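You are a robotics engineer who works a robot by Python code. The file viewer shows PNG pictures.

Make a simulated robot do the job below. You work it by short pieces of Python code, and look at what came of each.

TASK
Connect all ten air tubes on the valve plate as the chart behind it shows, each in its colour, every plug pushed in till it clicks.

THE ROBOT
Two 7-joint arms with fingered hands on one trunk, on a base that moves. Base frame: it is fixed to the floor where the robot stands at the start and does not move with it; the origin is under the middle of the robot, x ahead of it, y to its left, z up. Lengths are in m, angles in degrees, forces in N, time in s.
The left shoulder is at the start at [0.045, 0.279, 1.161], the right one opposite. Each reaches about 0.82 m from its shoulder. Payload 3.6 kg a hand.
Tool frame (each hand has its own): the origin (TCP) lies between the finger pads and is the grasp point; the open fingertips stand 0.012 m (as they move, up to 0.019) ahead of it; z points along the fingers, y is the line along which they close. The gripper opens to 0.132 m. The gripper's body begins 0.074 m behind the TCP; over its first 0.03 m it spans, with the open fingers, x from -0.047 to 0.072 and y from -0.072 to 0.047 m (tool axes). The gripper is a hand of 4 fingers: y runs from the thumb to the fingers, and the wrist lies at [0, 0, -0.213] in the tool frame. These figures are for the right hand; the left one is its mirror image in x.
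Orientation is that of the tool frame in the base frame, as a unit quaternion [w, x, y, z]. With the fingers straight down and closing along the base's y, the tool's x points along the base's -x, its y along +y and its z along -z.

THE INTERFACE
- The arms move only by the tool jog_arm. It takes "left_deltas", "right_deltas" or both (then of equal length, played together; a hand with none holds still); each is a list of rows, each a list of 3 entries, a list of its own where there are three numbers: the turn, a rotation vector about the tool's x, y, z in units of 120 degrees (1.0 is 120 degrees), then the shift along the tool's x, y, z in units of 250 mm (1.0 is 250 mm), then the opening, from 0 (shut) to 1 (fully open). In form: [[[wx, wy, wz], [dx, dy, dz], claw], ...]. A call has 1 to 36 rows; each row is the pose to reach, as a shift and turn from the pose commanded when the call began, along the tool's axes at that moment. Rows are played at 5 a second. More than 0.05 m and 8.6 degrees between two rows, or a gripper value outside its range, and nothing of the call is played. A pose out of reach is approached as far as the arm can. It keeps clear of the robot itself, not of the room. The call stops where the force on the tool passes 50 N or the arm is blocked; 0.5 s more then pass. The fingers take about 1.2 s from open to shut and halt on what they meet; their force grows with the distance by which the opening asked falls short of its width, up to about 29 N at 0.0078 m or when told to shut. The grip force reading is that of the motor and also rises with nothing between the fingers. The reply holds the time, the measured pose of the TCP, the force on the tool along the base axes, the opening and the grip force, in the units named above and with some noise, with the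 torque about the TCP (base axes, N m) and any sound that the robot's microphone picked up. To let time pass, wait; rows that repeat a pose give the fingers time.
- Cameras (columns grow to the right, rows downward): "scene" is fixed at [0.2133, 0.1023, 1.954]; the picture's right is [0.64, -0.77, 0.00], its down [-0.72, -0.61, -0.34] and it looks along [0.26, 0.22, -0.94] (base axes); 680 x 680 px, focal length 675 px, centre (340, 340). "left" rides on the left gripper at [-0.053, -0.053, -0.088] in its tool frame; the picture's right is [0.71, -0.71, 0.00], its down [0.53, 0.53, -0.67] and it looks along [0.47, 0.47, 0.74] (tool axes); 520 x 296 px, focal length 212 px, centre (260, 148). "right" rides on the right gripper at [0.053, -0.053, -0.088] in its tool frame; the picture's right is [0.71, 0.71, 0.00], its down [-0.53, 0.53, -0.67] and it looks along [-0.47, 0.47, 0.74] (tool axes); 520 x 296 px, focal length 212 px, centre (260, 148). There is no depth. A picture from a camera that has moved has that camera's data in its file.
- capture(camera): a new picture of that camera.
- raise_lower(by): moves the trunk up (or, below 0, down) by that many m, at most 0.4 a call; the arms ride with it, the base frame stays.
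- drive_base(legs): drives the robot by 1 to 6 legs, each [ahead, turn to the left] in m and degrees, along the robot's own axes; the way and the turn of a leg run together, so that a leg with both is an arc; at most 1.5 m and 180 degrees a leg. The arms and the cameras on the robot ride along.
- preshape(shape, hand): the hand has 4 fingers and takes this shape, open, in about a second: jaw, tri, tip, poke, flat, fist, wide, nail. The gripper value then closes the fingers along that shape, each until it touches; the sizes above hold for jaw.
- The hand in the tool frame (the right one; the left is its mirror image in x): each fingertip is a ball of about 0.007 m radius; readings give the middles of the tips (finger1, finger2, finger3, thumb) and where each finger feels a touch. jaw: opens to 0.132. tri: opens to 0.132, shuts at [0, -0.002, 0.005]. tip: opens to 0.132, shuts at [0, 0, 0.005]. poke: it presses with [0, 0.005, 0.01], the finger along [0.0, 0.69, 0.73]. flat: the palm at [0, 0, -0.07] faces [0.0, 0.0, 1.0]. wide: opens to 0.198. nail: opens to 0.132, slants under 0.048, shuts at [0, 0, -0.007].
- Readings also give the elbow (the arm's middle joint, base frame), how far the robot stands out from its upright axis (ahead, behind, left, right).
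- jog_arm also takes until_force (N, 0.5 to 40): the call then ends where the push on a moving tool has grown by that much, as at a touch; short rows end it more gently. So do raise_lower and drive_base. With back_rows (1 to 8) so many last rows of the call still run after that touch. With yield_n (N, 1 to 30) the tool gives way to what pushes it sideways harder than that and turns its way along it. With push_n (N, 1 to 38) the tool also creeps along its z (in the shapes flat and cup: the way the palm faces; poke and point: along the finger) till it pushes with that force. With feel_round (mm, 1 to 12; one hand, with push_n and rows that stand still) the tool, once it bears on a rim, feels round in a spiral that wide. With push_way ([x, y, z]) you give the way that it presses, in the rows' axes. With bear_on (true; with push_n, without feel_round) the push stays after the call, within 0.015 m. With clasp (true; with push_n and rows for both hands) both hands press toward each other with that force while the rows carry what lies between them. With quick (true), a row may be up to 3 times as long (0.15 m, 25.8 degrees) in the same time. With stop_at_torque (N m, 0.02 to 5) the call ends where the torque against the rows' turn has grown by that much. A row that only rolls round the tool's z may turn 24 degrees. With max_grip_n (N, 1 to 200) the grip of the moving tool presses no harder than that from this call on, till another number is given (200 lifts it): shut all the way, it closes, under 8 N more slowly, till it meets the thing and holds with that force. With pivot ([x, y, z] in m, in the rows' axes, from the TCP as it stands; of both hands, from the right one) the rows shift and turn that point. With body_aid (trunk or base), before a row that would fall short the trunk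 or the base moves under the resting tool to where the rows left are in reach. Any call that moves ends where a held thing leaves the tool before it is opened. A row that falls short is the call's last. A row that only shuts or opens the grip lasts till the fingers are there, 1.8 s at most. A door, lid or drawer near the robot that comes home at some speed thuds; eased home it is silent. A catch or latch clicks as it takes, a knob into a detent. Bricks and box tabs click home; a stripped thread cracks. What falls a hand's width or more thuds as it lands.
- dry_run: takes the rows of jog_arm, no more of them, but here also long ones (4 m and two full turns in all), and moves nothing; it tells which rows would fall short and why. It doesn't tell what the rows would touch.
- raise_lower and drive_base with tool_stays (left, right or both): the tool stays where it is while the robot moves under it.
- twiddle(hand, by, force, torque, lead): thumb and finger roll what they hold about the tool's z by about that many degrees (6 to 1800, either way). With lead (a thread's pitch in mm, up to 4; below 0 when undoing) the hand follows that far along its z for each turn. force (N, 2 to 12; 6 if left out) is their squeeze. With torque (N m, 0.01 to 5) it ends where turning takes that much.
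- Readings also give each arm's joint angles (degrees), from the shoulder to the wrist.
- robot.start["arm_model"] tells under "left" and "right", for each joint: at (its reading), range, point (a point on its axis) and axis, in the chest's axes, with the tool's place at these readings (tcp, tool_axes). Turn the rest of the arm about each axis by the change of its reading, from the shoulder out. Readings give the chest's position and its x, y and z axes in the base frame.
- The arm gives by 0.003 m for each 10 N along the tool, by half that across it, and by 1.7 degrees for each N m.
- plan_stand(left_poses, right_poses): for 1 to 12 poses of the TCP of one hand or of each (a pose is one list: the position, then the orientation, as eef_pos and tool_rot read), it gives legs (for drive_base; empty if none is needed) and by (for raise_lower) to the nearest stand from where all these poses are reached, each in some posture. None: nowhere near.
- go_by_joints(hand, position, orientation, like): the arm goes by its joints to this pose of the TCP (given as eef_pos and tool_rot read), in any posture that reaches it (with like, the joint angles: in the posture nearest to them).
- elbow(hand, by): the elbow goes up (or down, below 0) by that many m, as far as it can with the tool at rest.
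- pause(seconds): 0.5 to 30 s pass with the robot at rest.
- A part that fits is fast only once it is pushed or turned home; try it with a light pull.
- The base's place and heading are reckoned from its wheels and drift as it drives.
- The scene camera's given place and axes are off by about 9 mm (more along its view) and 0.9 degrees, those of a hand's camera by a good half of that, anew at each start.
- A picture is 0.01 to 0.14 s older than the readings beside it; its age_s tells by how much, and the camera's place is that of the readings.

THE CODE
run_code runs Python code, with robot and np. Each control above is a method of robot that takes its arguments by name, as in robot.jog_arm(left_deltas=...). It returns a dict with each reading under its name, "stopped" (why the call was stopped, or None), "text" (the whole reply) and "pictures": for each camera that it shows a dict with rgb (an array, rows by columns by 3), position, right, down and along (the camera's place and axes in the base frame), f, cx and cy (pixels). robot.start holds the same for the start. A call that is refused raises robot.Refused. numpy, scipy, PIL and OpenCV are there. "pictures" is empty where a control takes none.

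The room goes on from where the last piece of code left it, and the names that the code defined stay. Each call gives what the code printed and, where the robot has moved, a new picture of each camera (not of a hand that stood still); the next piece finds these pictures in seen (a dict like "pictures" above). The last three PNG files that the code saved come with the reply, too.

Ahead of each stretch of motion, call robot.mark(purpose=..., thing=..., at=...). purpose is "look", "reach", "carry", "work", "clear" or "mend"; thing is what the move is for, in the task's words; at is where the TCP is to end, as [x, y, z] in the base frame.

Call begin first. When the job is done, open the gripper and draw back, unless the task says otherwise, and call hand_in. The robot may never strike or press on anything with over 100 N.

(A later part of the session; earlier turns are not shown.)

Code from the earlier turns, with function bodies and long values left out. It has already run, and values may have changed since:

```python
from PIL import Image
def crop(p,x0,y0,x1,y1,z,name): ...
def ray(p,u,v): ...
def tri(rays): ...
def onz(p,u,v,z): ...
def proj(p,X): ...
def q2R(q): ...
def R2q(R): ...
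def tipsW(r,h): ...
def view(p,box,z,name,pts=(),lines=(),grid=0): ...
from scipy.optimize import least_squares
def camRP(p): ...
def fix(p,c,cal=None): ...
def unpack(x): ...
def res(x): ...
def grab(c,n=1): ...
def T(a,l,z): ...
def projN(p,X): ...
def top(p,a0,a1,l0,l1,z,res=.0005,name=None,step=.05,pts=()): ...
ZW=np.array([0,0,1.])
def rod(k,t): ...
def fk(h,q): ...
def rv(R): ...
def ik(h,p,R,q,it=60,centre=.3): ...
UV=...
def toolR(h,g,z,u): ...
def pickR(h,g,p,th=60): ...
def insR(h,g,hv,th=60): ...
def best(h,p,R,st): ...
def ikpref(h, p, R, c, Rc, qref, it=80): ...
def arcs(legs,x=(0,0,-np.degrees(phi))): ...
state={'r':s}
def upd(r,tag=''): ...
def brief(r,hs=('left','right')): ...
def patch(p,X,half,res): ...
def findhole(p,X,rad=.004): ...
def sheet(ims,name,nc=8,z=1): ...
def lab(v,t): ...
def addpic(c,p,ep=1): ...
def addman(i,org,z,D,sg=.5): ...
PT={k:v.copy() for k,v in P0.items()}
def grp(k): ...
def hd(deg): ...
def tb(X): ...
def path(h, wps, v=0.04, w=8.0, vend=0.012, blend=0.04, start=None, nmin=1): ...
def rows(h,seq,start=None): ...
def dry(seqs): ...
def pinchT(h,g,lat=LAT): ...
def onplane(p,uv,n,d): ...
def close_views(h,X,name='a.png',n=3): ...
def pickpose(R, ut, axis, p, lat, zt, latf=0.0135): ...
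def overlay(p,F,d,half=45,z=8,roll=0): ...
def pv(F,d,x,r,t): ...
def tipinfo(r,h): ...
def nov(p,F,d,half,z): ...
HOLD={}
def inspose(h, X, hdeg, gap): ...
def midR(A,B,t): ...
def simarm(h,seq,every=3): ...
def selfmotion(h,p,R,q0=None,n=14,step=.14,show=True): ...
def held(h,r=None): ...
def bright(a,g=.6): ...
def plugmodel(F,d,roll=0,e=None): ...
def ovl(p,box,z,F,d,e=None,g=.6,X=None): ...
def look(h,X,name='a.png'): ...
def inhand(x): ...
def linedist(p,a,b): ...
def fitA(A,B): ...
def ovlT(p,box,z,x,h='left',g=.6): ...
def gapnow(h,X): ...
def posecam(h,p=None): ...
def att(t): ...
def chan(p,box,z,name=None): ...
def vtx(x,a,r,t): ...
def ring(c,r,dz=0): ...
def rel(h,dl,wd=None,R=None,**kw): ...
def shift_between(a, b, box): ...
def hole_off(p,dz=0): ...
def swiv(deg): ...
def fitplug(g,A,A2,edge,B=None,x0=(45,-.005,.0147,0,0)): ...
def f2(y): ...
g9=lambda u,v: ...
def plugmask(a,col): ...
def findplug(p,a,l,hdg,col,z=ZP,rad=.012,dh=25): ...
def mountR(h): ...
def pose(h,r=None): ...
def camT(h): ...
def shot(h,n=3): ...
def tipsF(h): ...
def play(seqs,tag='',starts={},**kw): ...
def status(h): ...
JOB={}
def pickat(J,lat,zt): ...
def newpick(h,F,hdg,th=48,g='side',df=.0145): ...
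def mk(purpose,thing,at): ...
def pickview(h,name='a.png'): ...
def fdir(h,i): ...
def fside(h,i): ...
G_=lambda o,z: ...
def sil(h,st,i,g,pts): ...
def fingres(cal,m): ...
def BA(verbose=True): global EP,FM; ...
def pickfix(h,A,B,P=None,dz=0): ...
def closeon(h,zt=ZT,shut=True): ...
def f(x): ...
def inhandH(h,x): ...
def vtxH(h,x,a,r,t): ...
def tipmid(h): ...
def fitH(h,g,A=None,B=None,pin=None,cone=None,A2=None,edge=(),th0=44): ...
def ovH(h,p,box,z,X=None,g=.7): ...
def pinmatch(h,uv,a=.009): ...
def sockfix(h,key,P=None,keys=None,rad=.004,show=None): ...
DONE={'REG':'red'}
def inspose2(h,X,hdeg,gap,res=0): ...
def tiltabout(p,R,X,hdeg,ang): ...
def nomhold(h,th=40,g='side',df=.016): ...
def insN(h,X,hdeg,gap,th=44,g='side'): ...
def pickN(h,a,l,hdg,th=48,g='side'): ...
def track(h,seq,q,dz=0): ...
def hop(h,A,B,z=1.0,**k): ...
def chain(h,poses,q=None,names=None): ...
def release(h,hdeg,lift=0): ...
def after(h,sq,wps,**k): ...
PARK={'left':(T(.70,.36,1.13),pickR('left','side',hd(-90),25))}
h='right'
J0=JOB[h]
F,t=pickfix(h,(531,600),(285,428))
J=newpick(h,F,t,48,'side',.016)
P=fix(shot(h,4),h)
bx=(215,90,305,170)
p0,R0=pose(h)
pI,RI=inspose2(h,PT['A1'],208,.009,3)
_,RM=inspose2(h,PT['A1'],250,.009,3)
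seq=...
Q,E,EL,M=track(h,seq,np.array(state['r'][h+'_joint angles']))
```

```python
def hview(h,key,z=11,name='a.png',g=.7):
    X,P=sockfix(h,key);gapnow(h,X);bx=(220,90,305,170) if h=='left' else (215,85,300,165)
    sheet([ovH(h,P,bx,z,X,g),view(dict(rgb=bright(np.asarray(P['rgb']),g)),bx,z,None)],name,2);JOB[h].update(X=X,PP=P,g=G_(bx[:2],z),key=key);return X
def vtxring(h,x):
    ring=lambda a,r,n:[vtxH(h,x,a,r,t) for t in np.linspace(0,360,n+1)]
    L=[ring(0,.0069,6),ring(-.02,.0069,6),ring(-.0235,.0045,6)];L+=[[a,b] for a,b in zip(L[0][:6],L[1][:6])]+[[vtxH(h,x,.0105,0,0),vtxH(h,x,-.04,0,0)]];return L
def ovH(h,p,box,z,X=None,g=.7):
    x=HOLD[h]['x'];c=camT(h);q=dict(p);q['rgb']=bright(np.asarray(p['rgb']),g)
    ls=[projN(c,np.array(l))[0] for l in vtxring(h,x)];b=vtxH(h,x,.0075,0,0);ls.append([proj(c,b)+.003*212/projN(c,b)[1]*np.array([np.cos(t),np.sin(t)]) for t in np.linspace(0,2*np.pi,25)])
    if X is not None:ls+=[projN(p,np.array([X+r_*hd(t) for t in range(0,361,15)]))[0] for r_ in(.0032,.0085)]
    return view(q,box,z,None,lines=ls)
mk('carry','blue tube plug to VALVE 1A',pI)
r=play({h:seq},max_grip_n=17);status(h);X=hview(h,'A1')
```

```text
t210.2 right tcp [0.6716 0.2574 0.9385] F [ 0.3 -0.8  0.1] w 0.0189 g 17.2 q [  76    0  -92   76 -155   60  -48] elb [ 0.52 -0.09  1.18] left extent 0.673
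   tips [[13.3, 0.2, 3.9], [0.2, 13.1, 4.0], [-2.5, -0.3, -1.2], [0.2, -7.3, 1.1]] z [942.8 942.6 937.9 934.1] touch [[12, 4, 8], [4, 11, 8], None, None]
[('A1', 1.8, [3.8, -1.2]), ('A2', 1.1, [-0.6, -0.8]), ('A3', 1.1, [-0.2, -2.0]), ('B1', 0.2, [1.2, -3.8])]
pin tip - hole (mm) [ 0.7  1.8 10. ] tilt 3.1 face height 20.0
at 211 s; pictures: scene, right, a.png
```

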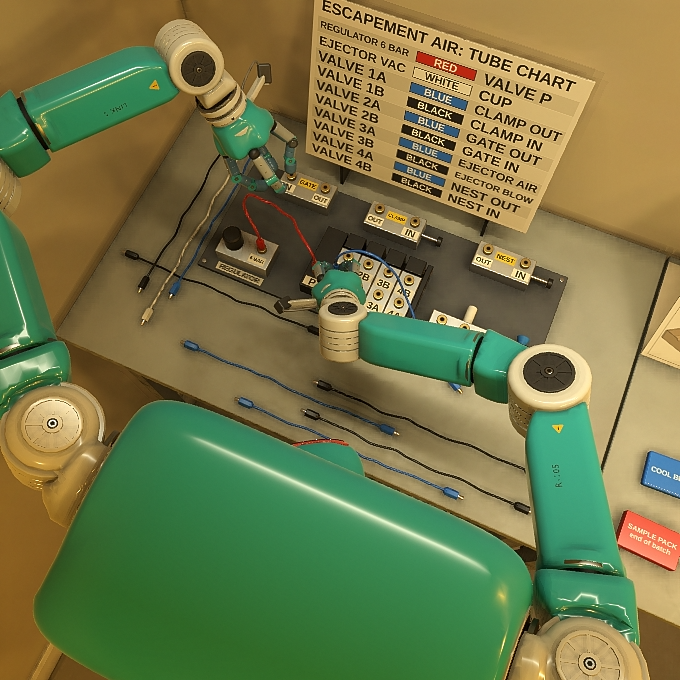

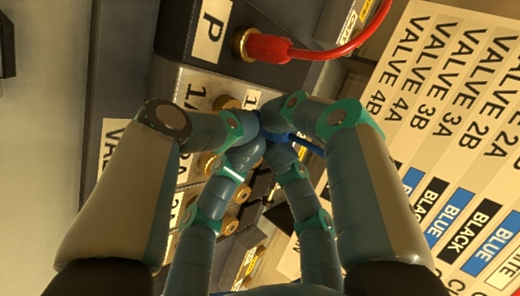

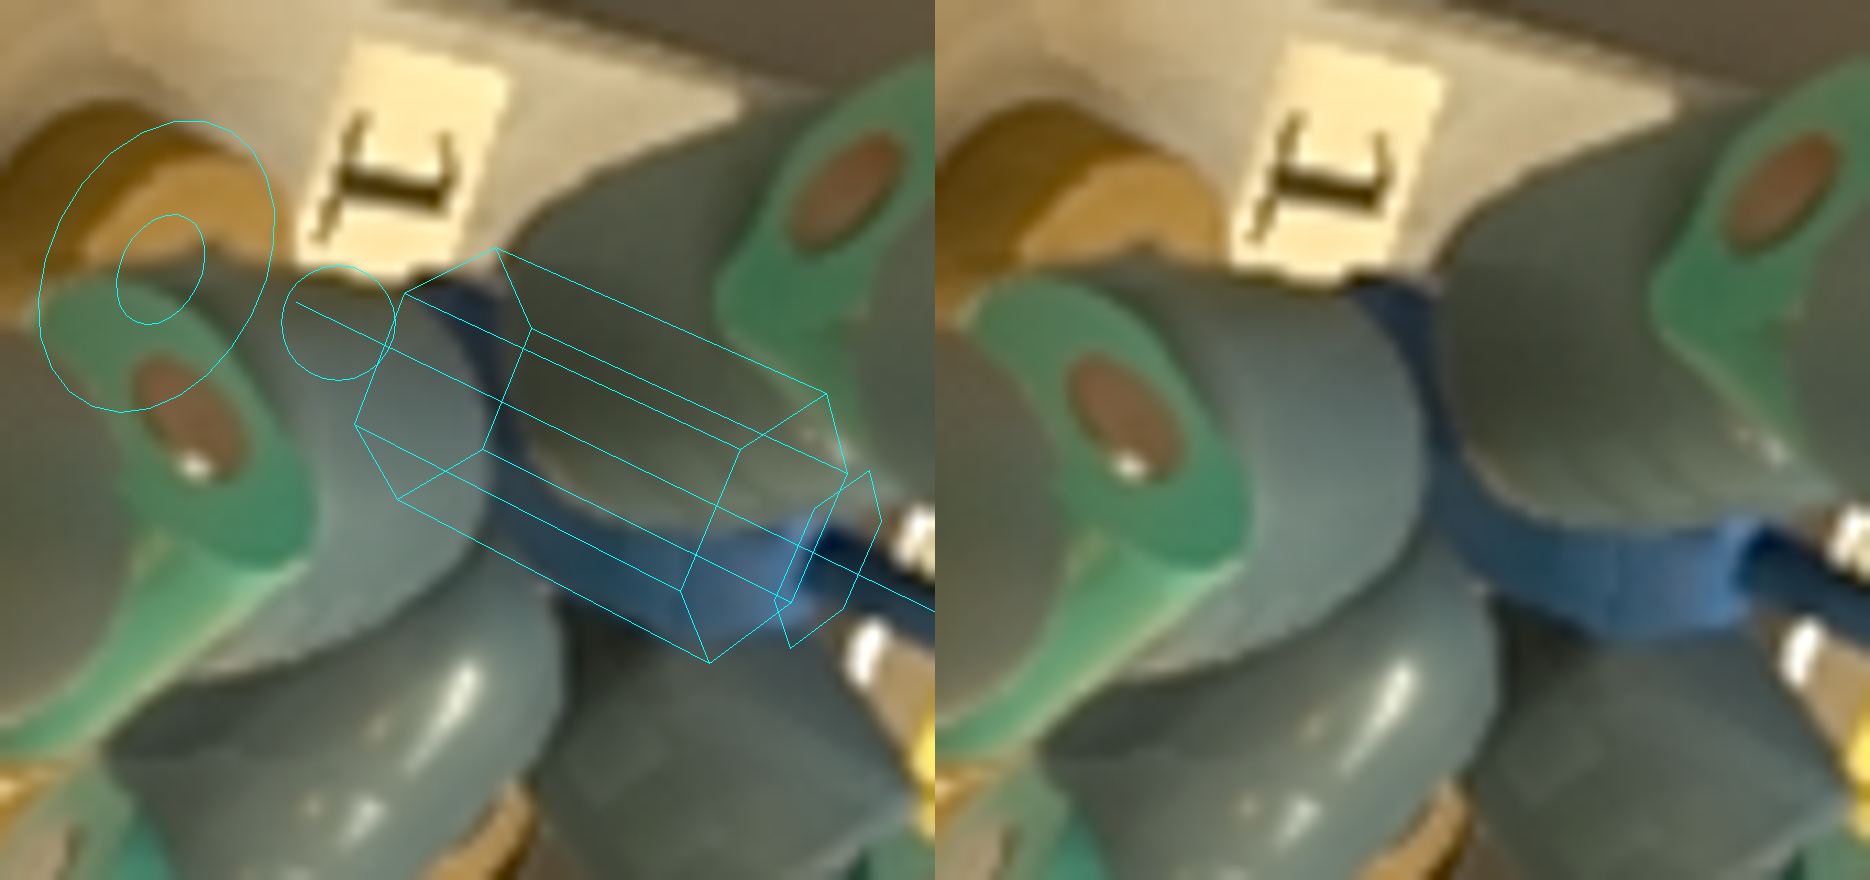

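```python
Pr=fix(shot('right',10),'right');Pl=fix(shot('left',10),'left')
uv=proj(Pl,PT['A1']).astype(int);bl=(uv[0]-45,uv[1]-30,uv[0]+35,uv[1]+50);print(bl)
F,d=held(h)
sheet([view(dict(rgb=bright(np.asarray(Pr['rgb']),.55)),(208,88,298,152),14,None)],'a.png')
sheet([ovl(Pl,bl,11,F,d,X=PT['A1'],g=.8),ovl(Pl,bl,11,None,d,g=.8)],'b.png',2)
```

```text
(np.int64(215), np.int64(17), np.int64(295), np.int64(97))
at 218 s; pictures: a.png, b.png
```

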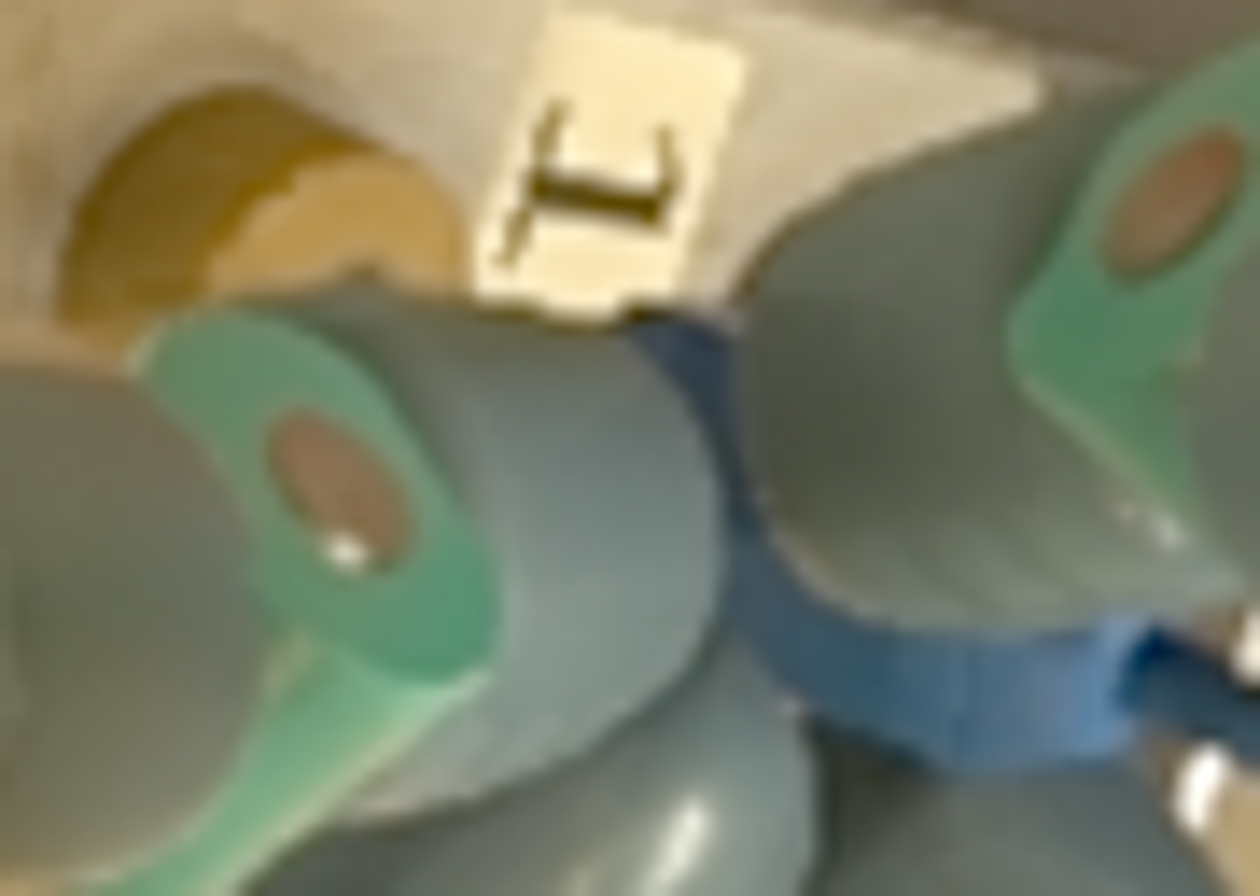

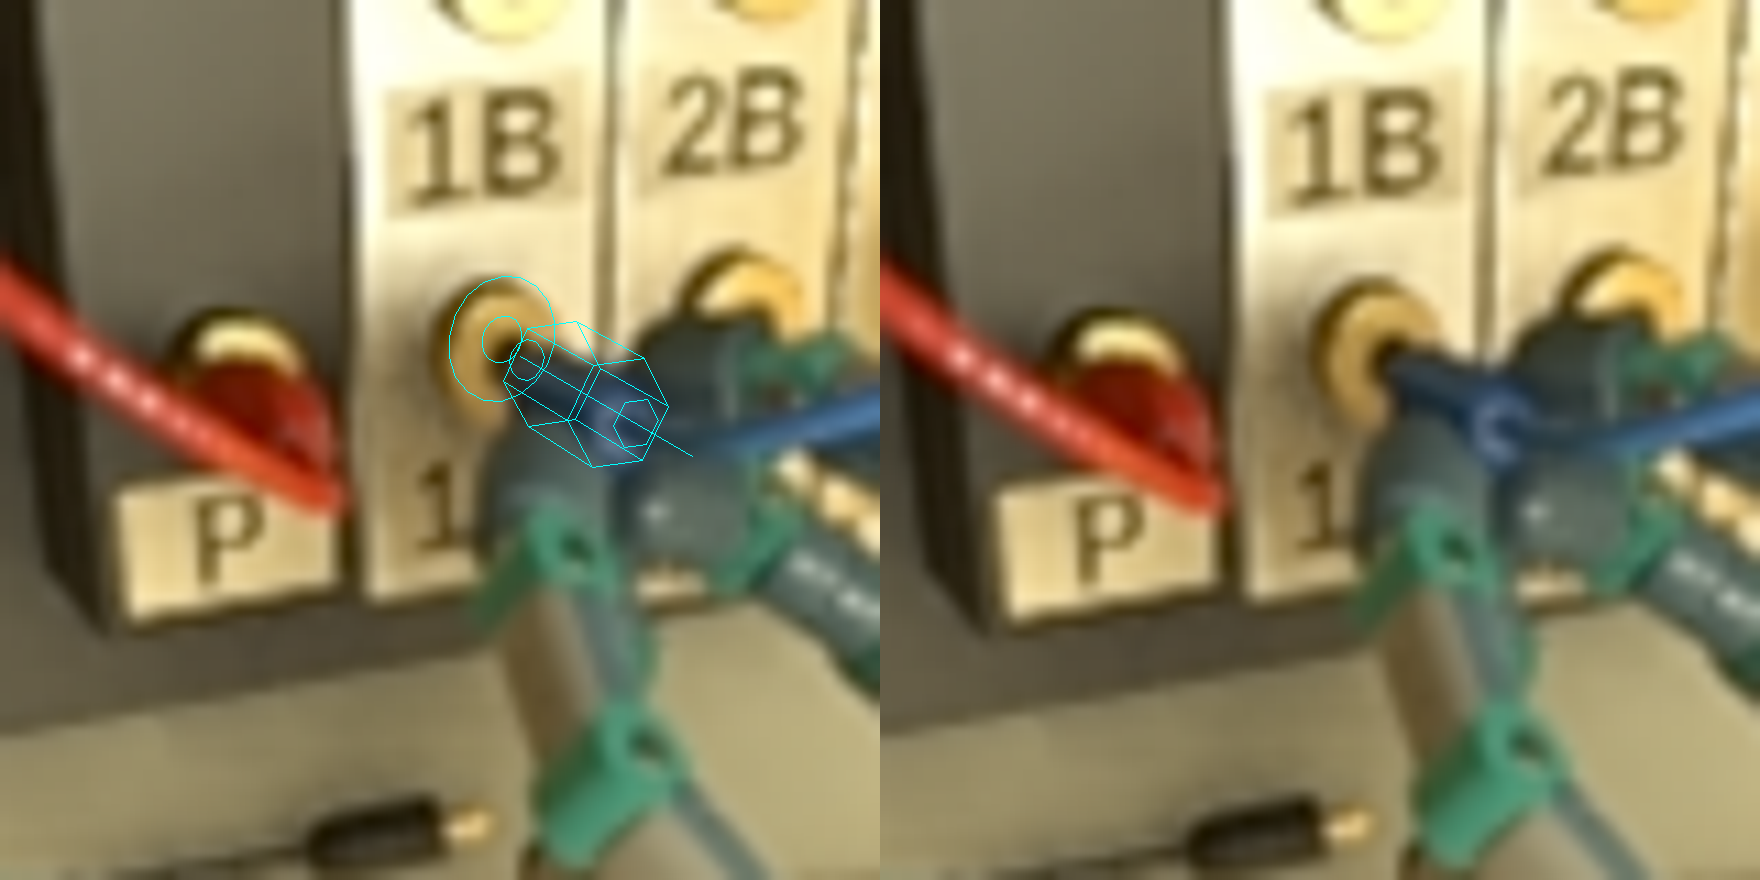

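```python
def fit2(h,P,g,key,A=None,front=(),cone=None,pintop=None,pin=None,edge=(),rim=(),foot=(),hole=None,X0=None,o=None,th0=40,roll0=0,rs=12):
    # o: (picture of the other hand, hole px, cone end px)
    c=camT(h);um,zm,wm=tipmid(h);p0,R0=pose(h);Xn=PT[key] if X0 is None else X0;u=UV[h,HOLD[h].get('g','side')]
    def f(y):
        x=y[:6];X=Xn+y[6:9];e=[];F,d,n,fr=inhandH(h,x);m=um*u+zm*ZW
        if A:e+=list((proj(c,vtxH(h,x,-.02,.0069,60))-g(*A))/.5)
        for t,q in front:e+=list((proj(c,vtxH(h,x,0,.0069,t))-g(*q))/.8)
        if cone:e+=list((proj(c,vtxH(h,x,-.0235,0,0))-g(*cone))/.7)
        b,z=projN(c,vtxH(h,x,.0075,0,0))
        if pin:e+=list((b-g(*pin))/.6)
        if pintop:e+=[(np.linalg.norm(b-g(*pintop))-.003*212/z)/.5,(b[0]-g(*pintop)[0])/2]
        a=proj(c,vtxH(h,x,-.02,.0069,60));b=proj(c,vtxH(h,x,0,.0069,60));e+=[linedist(g(*q),a,b)/.5 for q in edge]
        e+=[(np.linalg.norm((onz(P,*g(*q),X[2])-X)[:2])-.0085)/.0004 for q in rim]+[(np.linalg.norm((onz(P,*g(*q),X[2]-.0075)-X)[:2])-.0085)/.0005 for q in foot]
        if hole:e+=list((proj(P,X)-g(*hole))/.5)
        if o:e+=list((proj(o[0],p0+R0@vtxH(h,x,-.0235,0,0))-proj(o[0],X)-(o[2]-o[1]))/.5)
        s_=[.003,.003,.001] if X0 is None else [.0003]*3
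        return np.r_[e,(x[3]-wm)/.0007,(x[4]-roll0)/rs,x[5]/3,(x[0]-th0)/6,((m-F)@n-.004)/.0015,y[6:9]/s_]
    r_=least_squares(f,np.r_[HOLD[h]['x'][:4],roll0,0,0,0,0],x_scale=[1,.001,.001,.001,1,1,.001,.001,.001]);x=r_.x[:6];F,d,n,fr=inhandH(h,x);m=um*u+zm*ZW;X=Xn+r_.x[6:9]
    print('theta %.1f u %.1f z %.1f w %.1f (tips %.1f) roll %.1f yaw %.1f | pinch %.1f behind the face, %.1f over the axis'%(x[0],x[1]*1e3,x[2]*1e3,x[3]*1e3,wm*1e3,x[4],x[5],(F-m)@d*1e3,(m-F)@n*1e3),'socket',(tb(X-PT[key])*1e3).round(1),r_.fun.round(1))
    HOLD[h].update(F=F,d=d,x=x);JOB[h]['X']=X;gapnow(h,X);return X
g=G_((208,88),14);gl=G_(bl[:2],11)
kw=dict(A=(955,770),front=[(180,(665,306))],cone=(1160,675),pintop=(500,305),edge=[(800,700)],rim=[(212,270),(260,205),(330,160),(390,155),(440,190),(465,250)],foot=[(60,300),(90,200),(160,115),(240,88)])
X=fit2(h,Pr,g,'A1',**kw)
X=fit2(h,Pr,g,'A1',o=(Pl,gl(500,358),gl(622,425)),**kw)
Image.fromarray(ovH(h,Pr,(208,88,298,152),14,X,.55)).save('a.png')
```

```text
theta 38.6 u 1.0 z 16.9 w 0.0 (tips -0.1) roll 10.1 yaw 0.3 | pinch 16.3 behind the face, 3.6 over the axis socket [ 1.5 -1.5  0.5] [ 0.8  0.8 -0.1 -1.8 -1.4 -0.1  0.7  0.3  0.4 -1.  -0.7 -0.3 -0.  -0.2 -0.1  0.4  0.6  1.   0.6  0.2  0.8  0.1 -0.2 -0.3  0.6 -0.3  0.5]
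pin tip - hole (mm) [-1.9  2.6  9.5] tilt 4.5 face height 19.5
theta 37.0 u 1.2 z 17.9 w 0.7 (tips -0.1) roll 10.6 yaw -1.4 | pinch 16.9 behind the face, 4.7 over the axis socket [ 0.7 -1.3  1.3] [ 1.   0.9 -0.1 -1.6 -1.7  0.2  0.4  0.1  0.5 -1.1 -0.7 -0.3 -0.  -0.2 -0.2  0.1  0.4  0.9  0.6 -0.6  0.7  1.1  0.9 -0.5 -0.5  0.5  0.3 -0.3  1.3]
pin tip - hole (mm) [-0.6  2.3  7.9] tilt 6.3 face height 17.9
at 218 s; pictures: a.png
```

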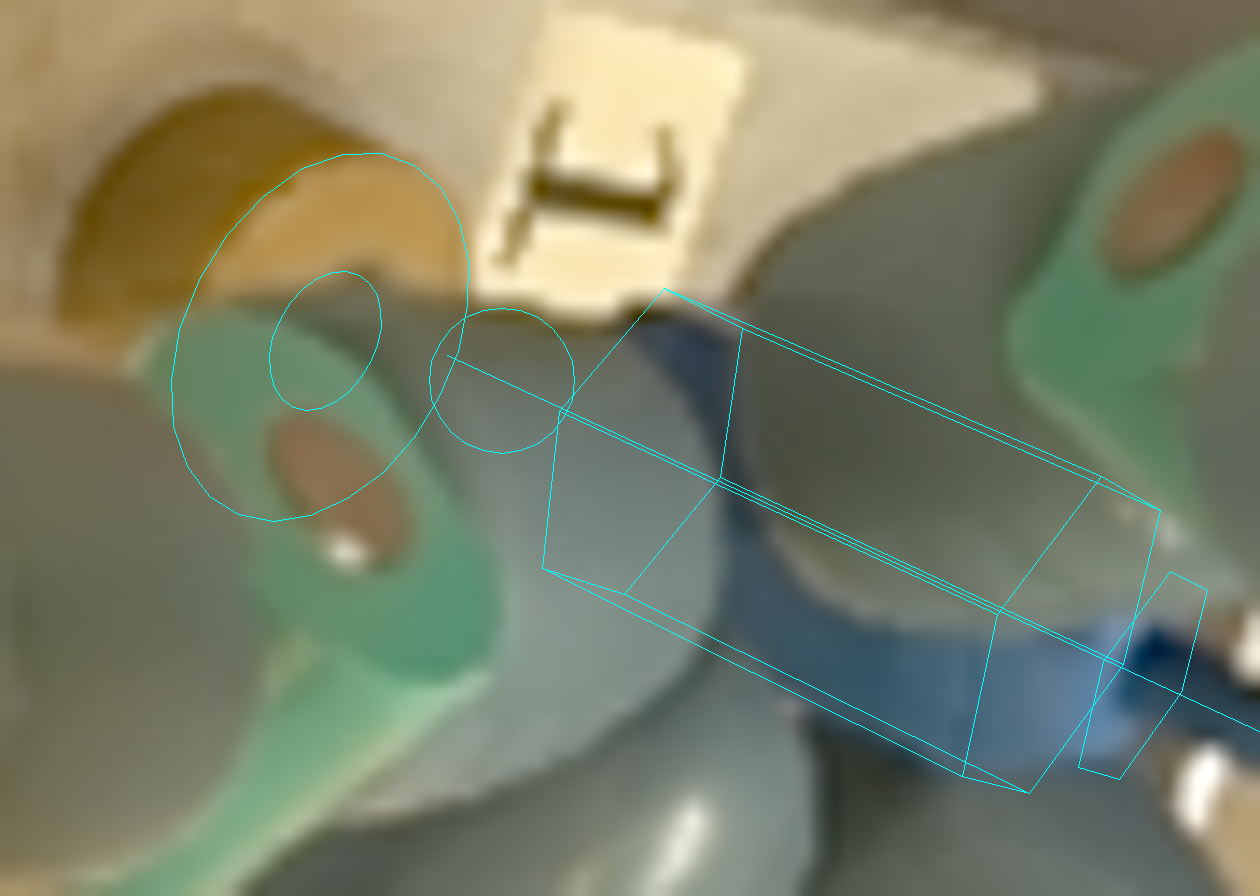

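```python
def enter(h,hdeg,res=4,uf=4,X=None,dz=(2.5,0,-2.5,-5,-7,-9,-11)):
    X=JOB[h]['X'] if X is None else X;p0,R0=pose(h);p1,R1=inspose2(h,X,hdeg,0,res);F,d=held(h);gap=(F+d*.01-X)[2]
    zs=[z/1000 for z in dz];z1=max(zs[0]+.001,(gap+zs[0])/2)
    seq=[(p1+[0,0,z1],R1,0)] if np.degrees(np.linalg.norm(rv(R0.T@R1)))<7 else [((p0+p1+[0,0,gap])/2,midR(R0,R1,.5),0),(p1+[0,0,z1],R1,0)]
    seq+=[(p1+[0,0,z],R1,0) for z in zs];JOB[h].update(hdeg=hdeg,res=res)
    mk('work',JOB[h].get('thing','tube plug'),p1-[0,0,.0105]);r=play({h:seq},until_force=uf);status(h);return gapnow(h,X)
JOB[h]['thing']='blue tube plug into VALVE 1A'
v=enter(h,208,5)
Pr=fix(shot('right',5),'right');Pl=fix(shot('left',8),'left');F,d=held(h)
sheet([ovH(h,Pr,(208,85,298,165),10,X,.55),ovl(Pl,bl,10,None,d,g=.8)],'a.png',2)
```

```text
>> stopped in row 6 (right hand): the force on the tool changed by as much as was asked; the commanded pose now lies on the row's line, as far along as the tool got
t219.7 right tcp [0.6715 0.2545 0.9288] F [1.2 0.6 0.1] w 0.0189 g 16.8 q [  75    0  -94   76 -158   59  -47] elb [ 0.52 -0.09  1.18] left extent 0.673
   tips [[13.3, 0.2, 3.9], [0.2, 13.1, 4.0], [-2.5, -0.3, -1.2], [0.2, -7.3, 1.1]] z [933.1 933.3 928.1 924.2] touch [[12, 4, 8], [4, 12, 8], None, None]
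pin tip - hole (mm) [-0.1 -0.7 -1.5] tilt 4.8 face height 8.5
at 223 s; pictures: scene, right, a.png
```

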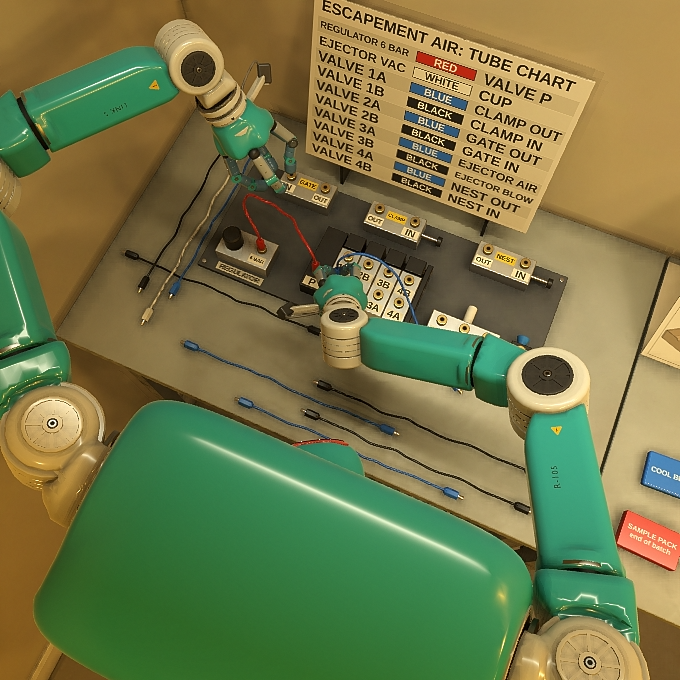

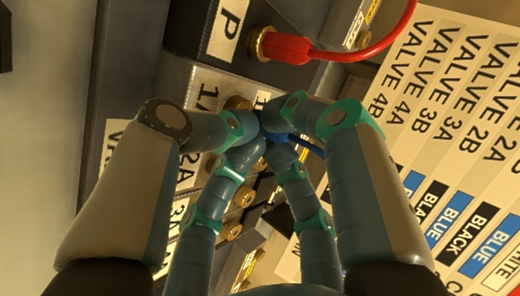

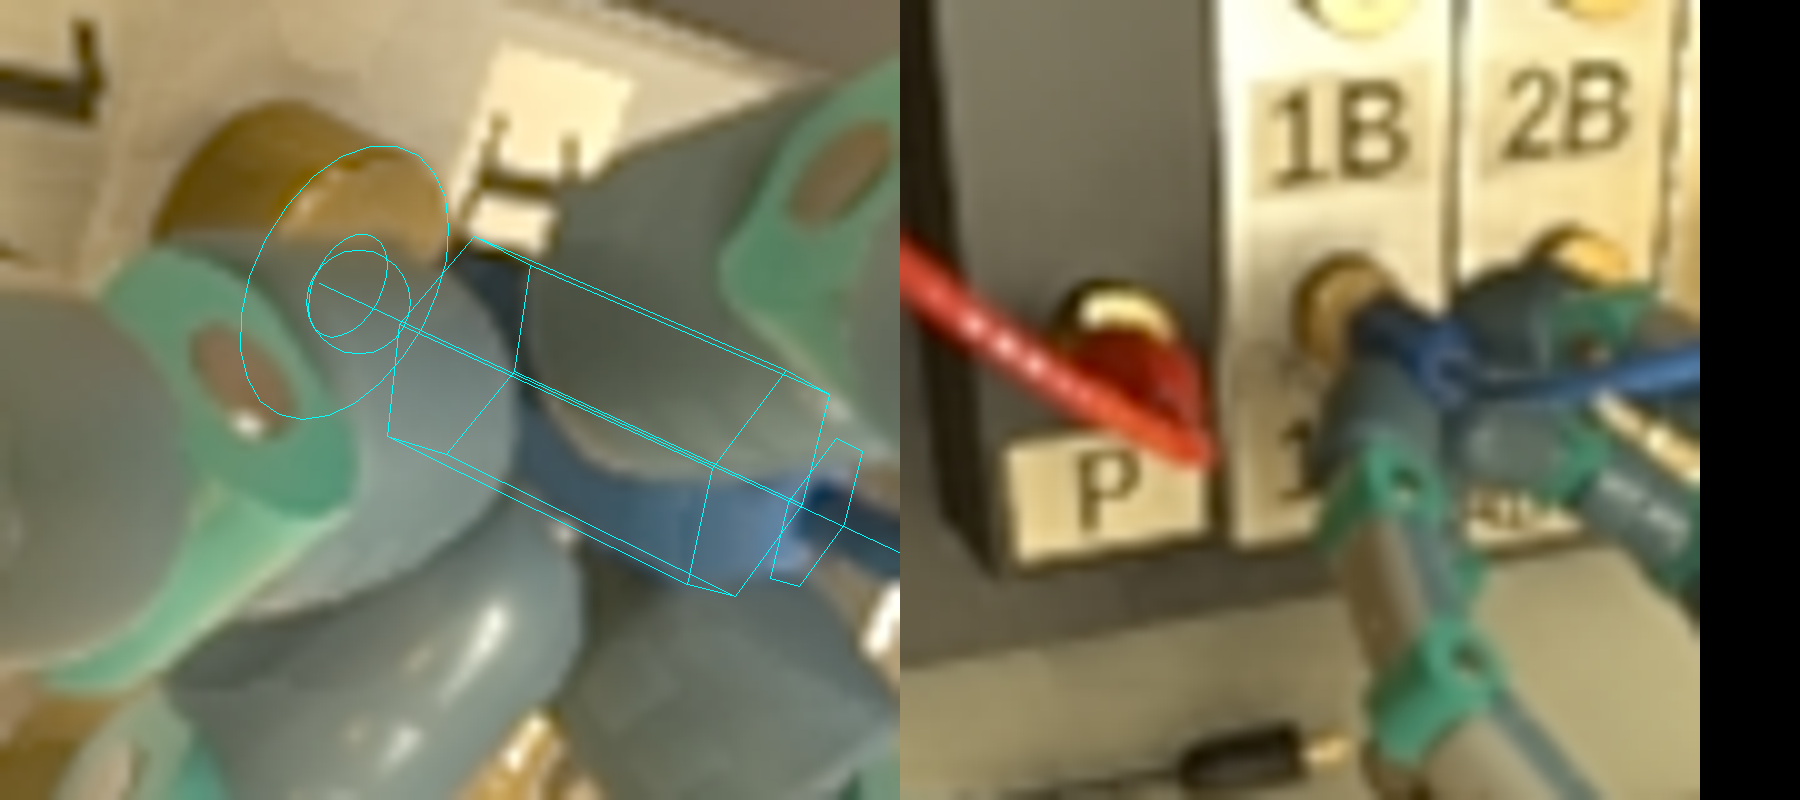

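```python
r=rel(h,[(.7,.5,-1),(.8,.6,-3),(.8,.6,-5),(.8,.6,-7),(.8,.6,-9)],until_force=5);status(h);gapnow(h,X)
Pr=fix(shot('right',5),'right');Pl=fix(shot('left',8),'left');F,d=held(h)
sheet([ovH(h,Pr,(208,85,298,165),10,X,.55),ovl(Pl,bl,10,None,d,g=.8)],'a.png',2)
```

```text
>> stopped in row 4 (right hand): the force on the tool changed by as much as was asked; the commanded pose now lies on the row's line, as far along as the tool got
t226.4 right tcp [0.6715 0.2555 0.9271] F [0.8 0.4 2.6] w 0.0189 g 17.1 q [  75    0  -94   75 -159   59  -47] elb [ 0.52 -0.09  1.17] left extent 0.673
   tips [[13.3, 0.2, 3.9], [0.2, 13.1, 4.0], [-2.5, -0.3, -1.2], [0.2, -7.3, 1.1]] z [931.5 931.7 926.5 922.5] touch [[12, 4, 8], [3, 10, 8], None, None]
pin tip - hole (mm) [ 0.1  0.4 -3.1] tilt 4.4 face height 6.9
at 230 s; pictures: scene, a.png
```

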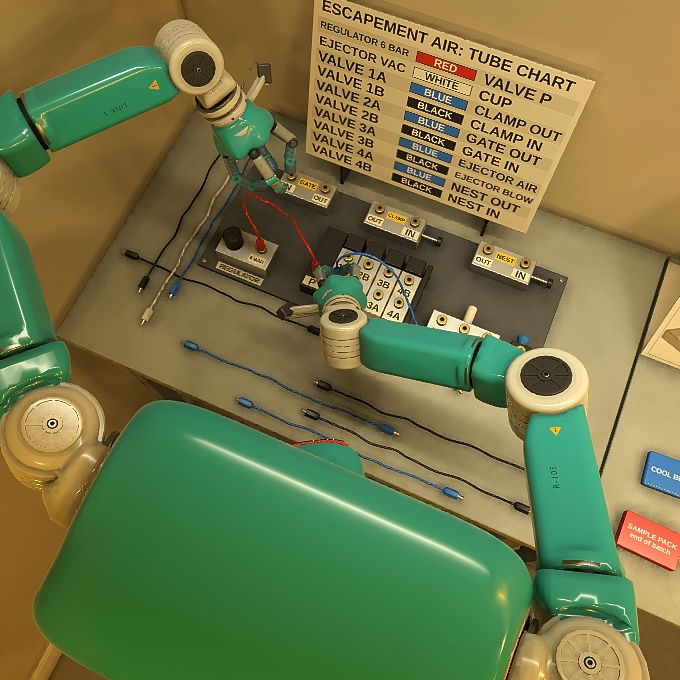

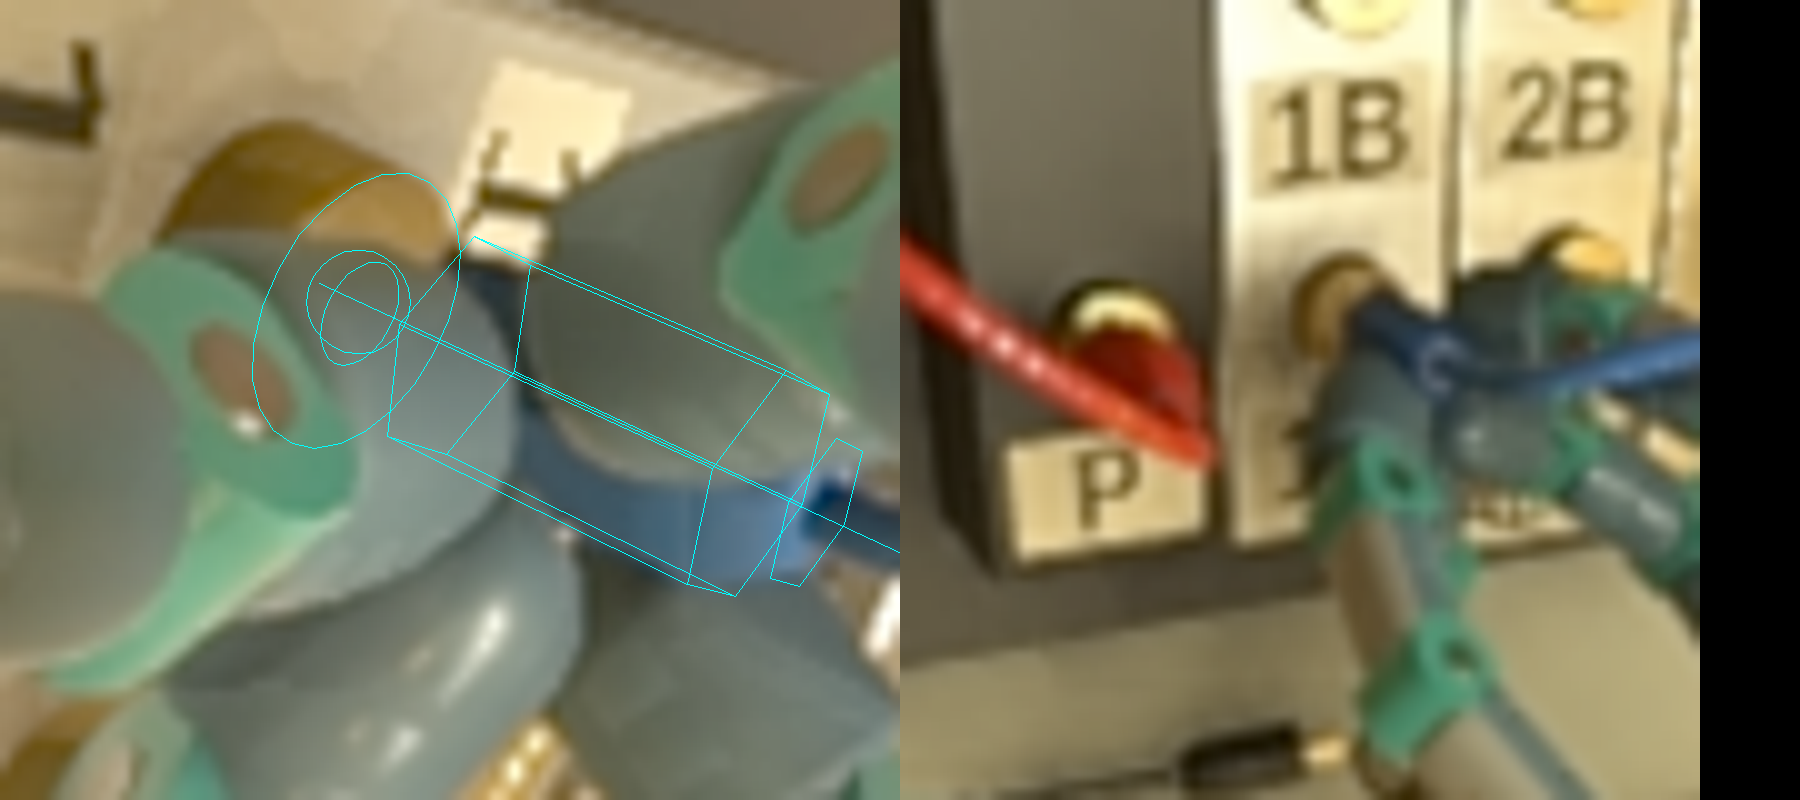

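```python
def pushin(h,sw=5,depth=17,uf=25,grip=26,shift=(0,0)):
    J=JOB[h];p0,R0=pose(h);hv=hd(J['hdeg']);um,zm,wm=tipmid(h);u=UV[h,HOLD[h].get('g','side')];m=p0+R0@(um*u+zm*ZW);F,d=held(h)
    L=(F+d*.007-m)@d;s_=(d-ZW*d[2])*L+T(shift[0],shift[1],0)*.001;seq=[]
    for k,z in enumerate(np.linspace(0,depth,7)[1:]):
        f=min(1,(k+1)/2);p,R=tiltabout(p0,R0,m,J['hdeg'],-sw*f);seq.append((p+s_*f-[0,0,z/1000],R,0))
    r=play({h:seq},until_force=uf,max_grip_n=grip);status(h);gapnow(h,J['X']);return r
r=pushin(h)
Pr=fix(shot('right',3),'right');Pl=fix(shot('left',5),'left');F,d=held(h)
sheet([ovH(h,Pr,(208,85,298,165),10,X,.55),ovl(Pl,bl,10,None,d,g=.8)],'a.png',2)
```

```text
>> heard snap
t233.2 right tcp [0.6703 0.255  0.9213] F [ 0.8 -2.2 22.9] w 0.0187 g 26.1 q [  75   -1  -93   73 -152   58  -51] elb [ 0.52 -0.09  1.18] left extent 0.673
   tips [[13.3, 0.2, 3.9], [0.2, 12.5, 2.7], [-0.9, 0.2, -2.9], [0.4, -6.8, 0.1]] z [925.  925.9 923.1 918. ] touch [[12, 4, 8], [3, 11, 8], None, None]
pin tip - hole (mm) [-2.5 -0.9 -9.7] tilt 8.5 face height 0.2
at 236 s; pictures: scene, right, a.png
```

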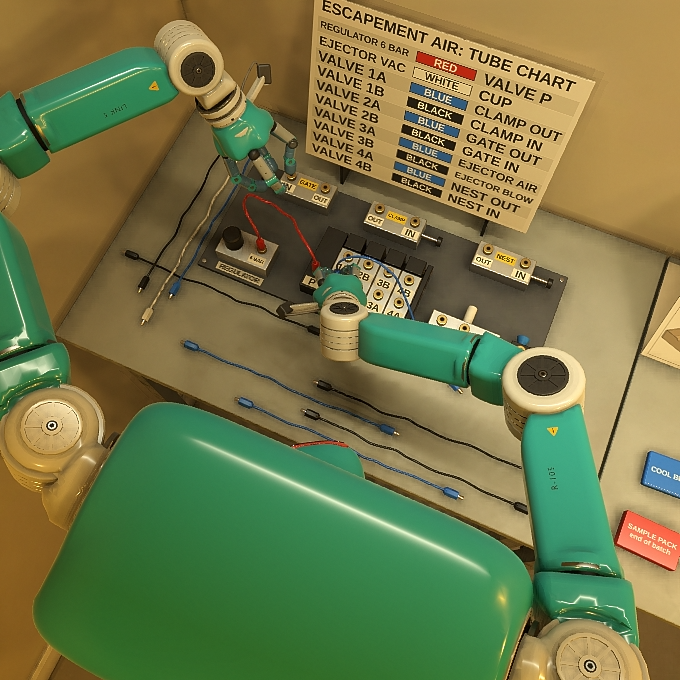

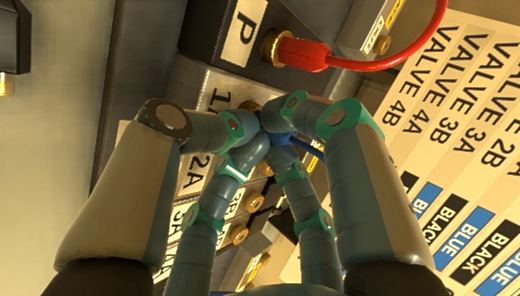

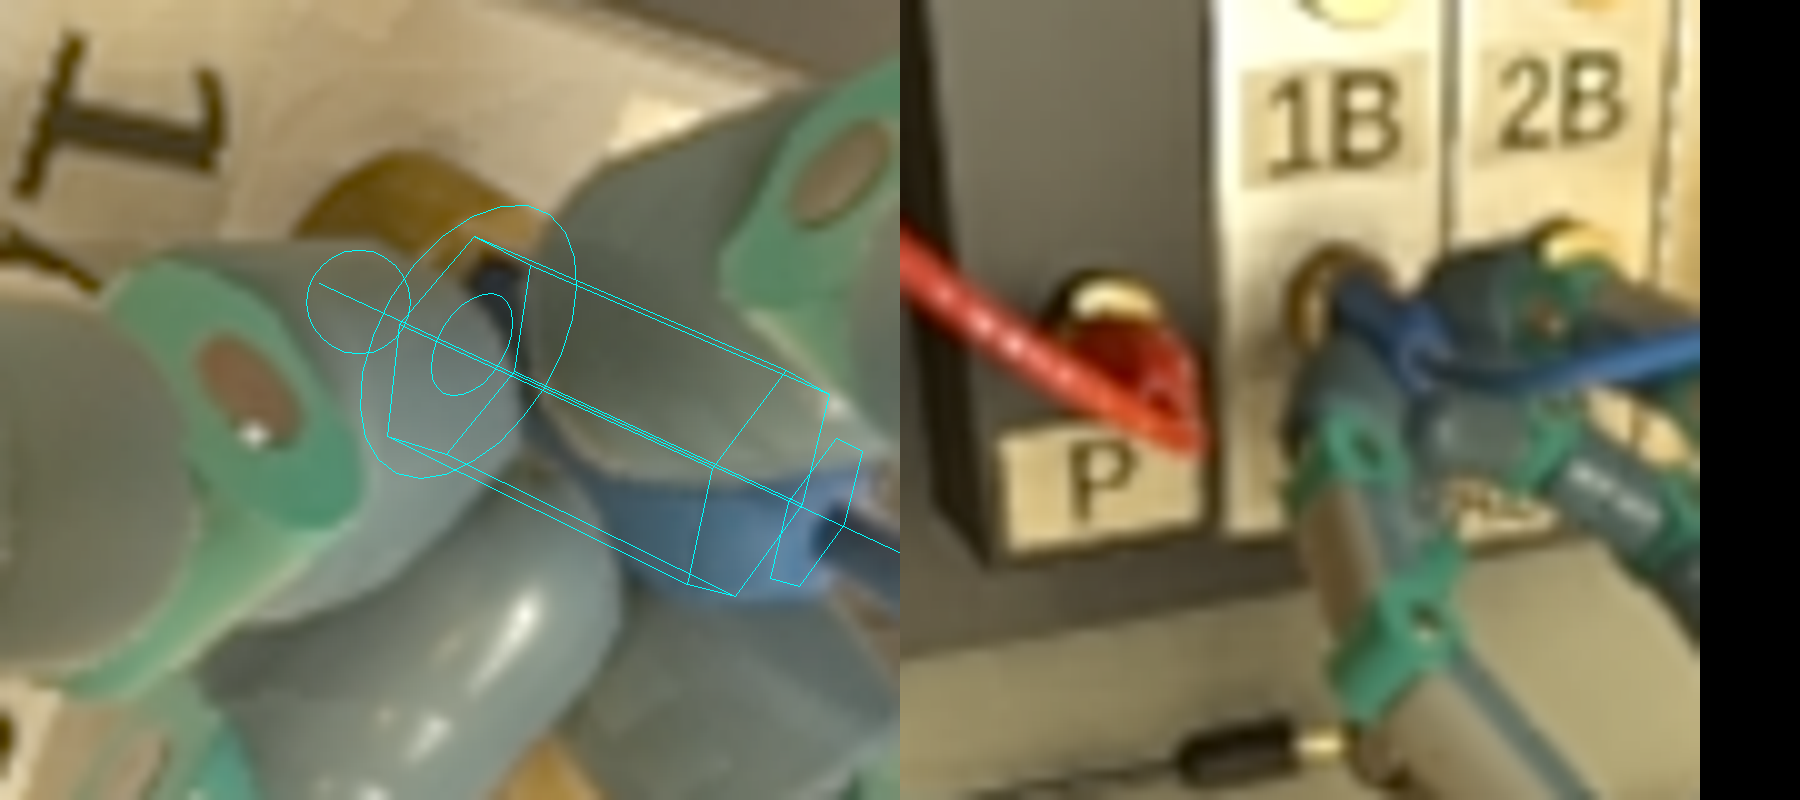

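```python
DONE['A1']='blue'
def unload(h,extra=2.2):
    Fz=state['r'][h+'_wrist_force'][2];z=max(0,Fz)/2.1+extra
    r=rel(h,[(0,0,z*.45),(0,0,z*.85),(0,0,z)]);status(h);return r
r=unload(h)
sc=fix(grab('scene',5),'scene')
sheet([top(sc,.42,.72,-.12,.18,.8665,.0004),top(fix(shot('left',5),'left'),.42,.72,-.12,.18,.8665,.0004)],'a.png',2)
```

```text
t238.4 right tcp [0.6695 0.2545 0.9219] F [ 0.8  0.6 -4.6] w 0.0188 g 25.9 q [  76    0  -93   73 -150   58  -52] elb [ 0.52 -0.09  1.18] left extent 0.674
   tips [[13.3, 0.2, 3.9], [0.2, 12.5, 2.7], [-0.9, 0.2, -2.9], [0.4, -6.8, 0.1]] z [925.3 926.2 923.7 918.6] touch [[11, 4, 7], [2, 11, 8], None, None]
at 244 s; pictures: scene, a.png
```

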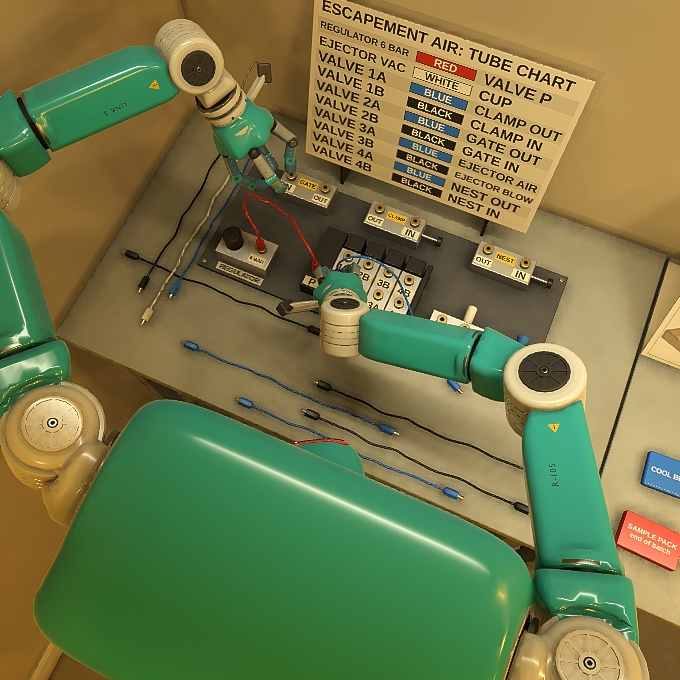

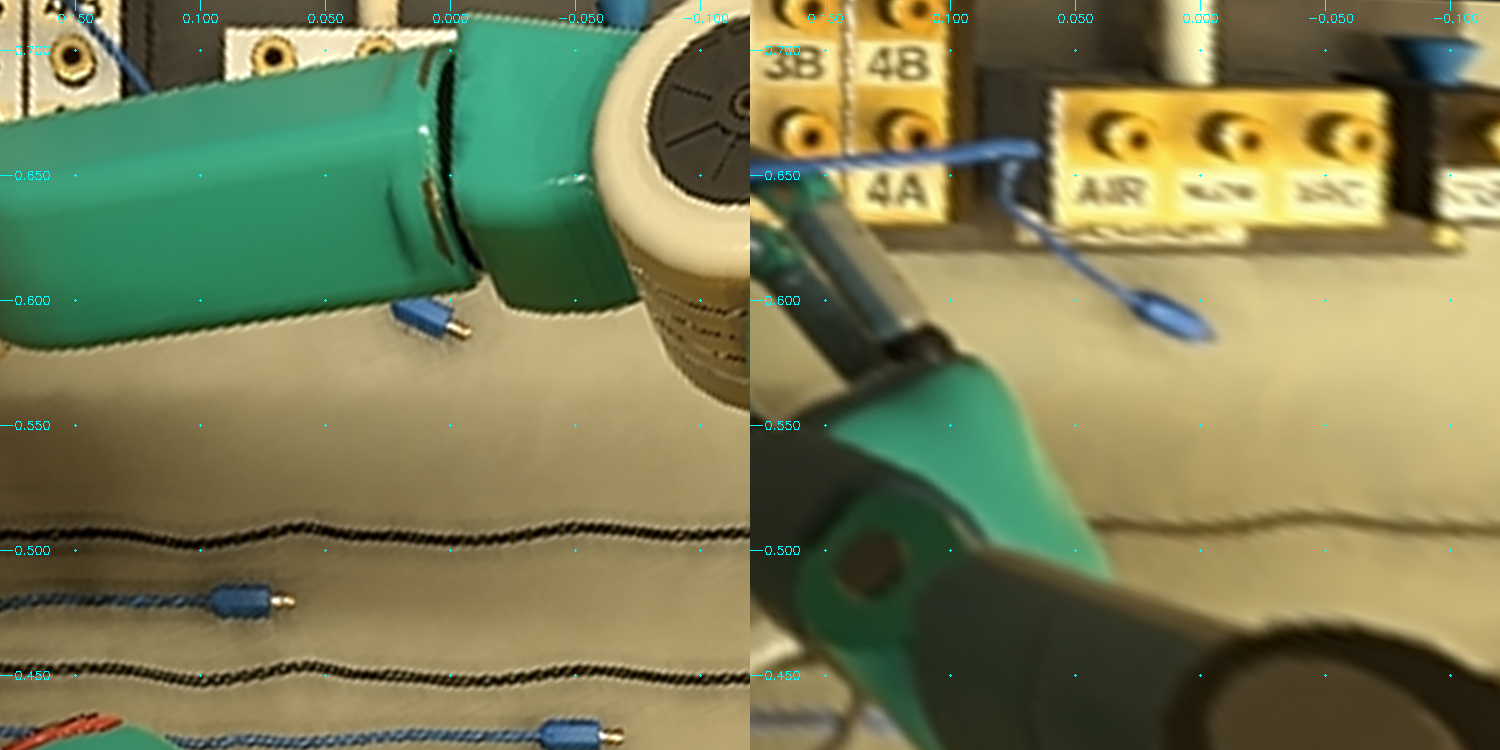

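```python
PARK['right']=(T(.59,-.17,1.05),pickR('right','side',hd(72),48))
h='right';sq=release(h,208);pp,RP=PARK[h]
sq=after(h,sq,[(T(.61,.17,1.05),midR(sq[-1][1],RP,.2),None),(pp,RP,None)],v=.045,vend=.02)
Q,E,EL,M=track(h,sq,np.array(state['r'][h+'_joint angles']));print(len(sq),E.max(),M.min(0).round(),Q[-1].round(),EL[-1].round(2))
t_=robot.dry_run(right_deltas=rows(h,sq))['text'];print(t_)
if 'every row' in t_:
    mk('clear','blue tube plug in VALVE 1A',pp);r=play({h:sq},max_grip_n=7);status(h)
    sc=fix(grab('scene',8),'scene');F,t,v=findplug(sc,.594,.012,243,'blue')
    sheet([top(sc,.5,.72,-.08,.16,.8665,.0003),v],'a.png',2)
print(tb(PT['cornerFL']))
```

```text
27 4.700591730138076e-16 [ 76.  22.  52.  16.  15.  49. 120.] [ 63.  92. -85. 122. -46.  27. -20.] [ 0.34 -0.48  1.33]
every row is in reach
right fingertips at the last pose, as now bent (base frame): [[0.623, 0.007, 1.043], [0.604, 0.007, 1.043], [0.613, 0.008, 1.054], [0.618, 0.014, 1.056]]
t251.6 right tcp [ 0.5897 -0.1697  1.0526] F [0.3 0.2 0.3] w 0.0301 g 0.1 q [ 14  74 -20 120 -75  54   2] elb [ 0.3  -0.48  1.19] left extent 0.673
   tips [[21.9, -0.2, 4.9], [0.2, 21.7, 5.4], [-21.2, 0.6, 4.3], [-0.1, -21.7, 4.1]] z [1037.9 1037.5 1060.6 1061.3] touch []
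plug face [0.5906 0.0015 0.8665] heading 244.0 fit 0.9
[0.4052 0.6817 0.8605]
at 252 s; pictures: scene, right, a.png
```

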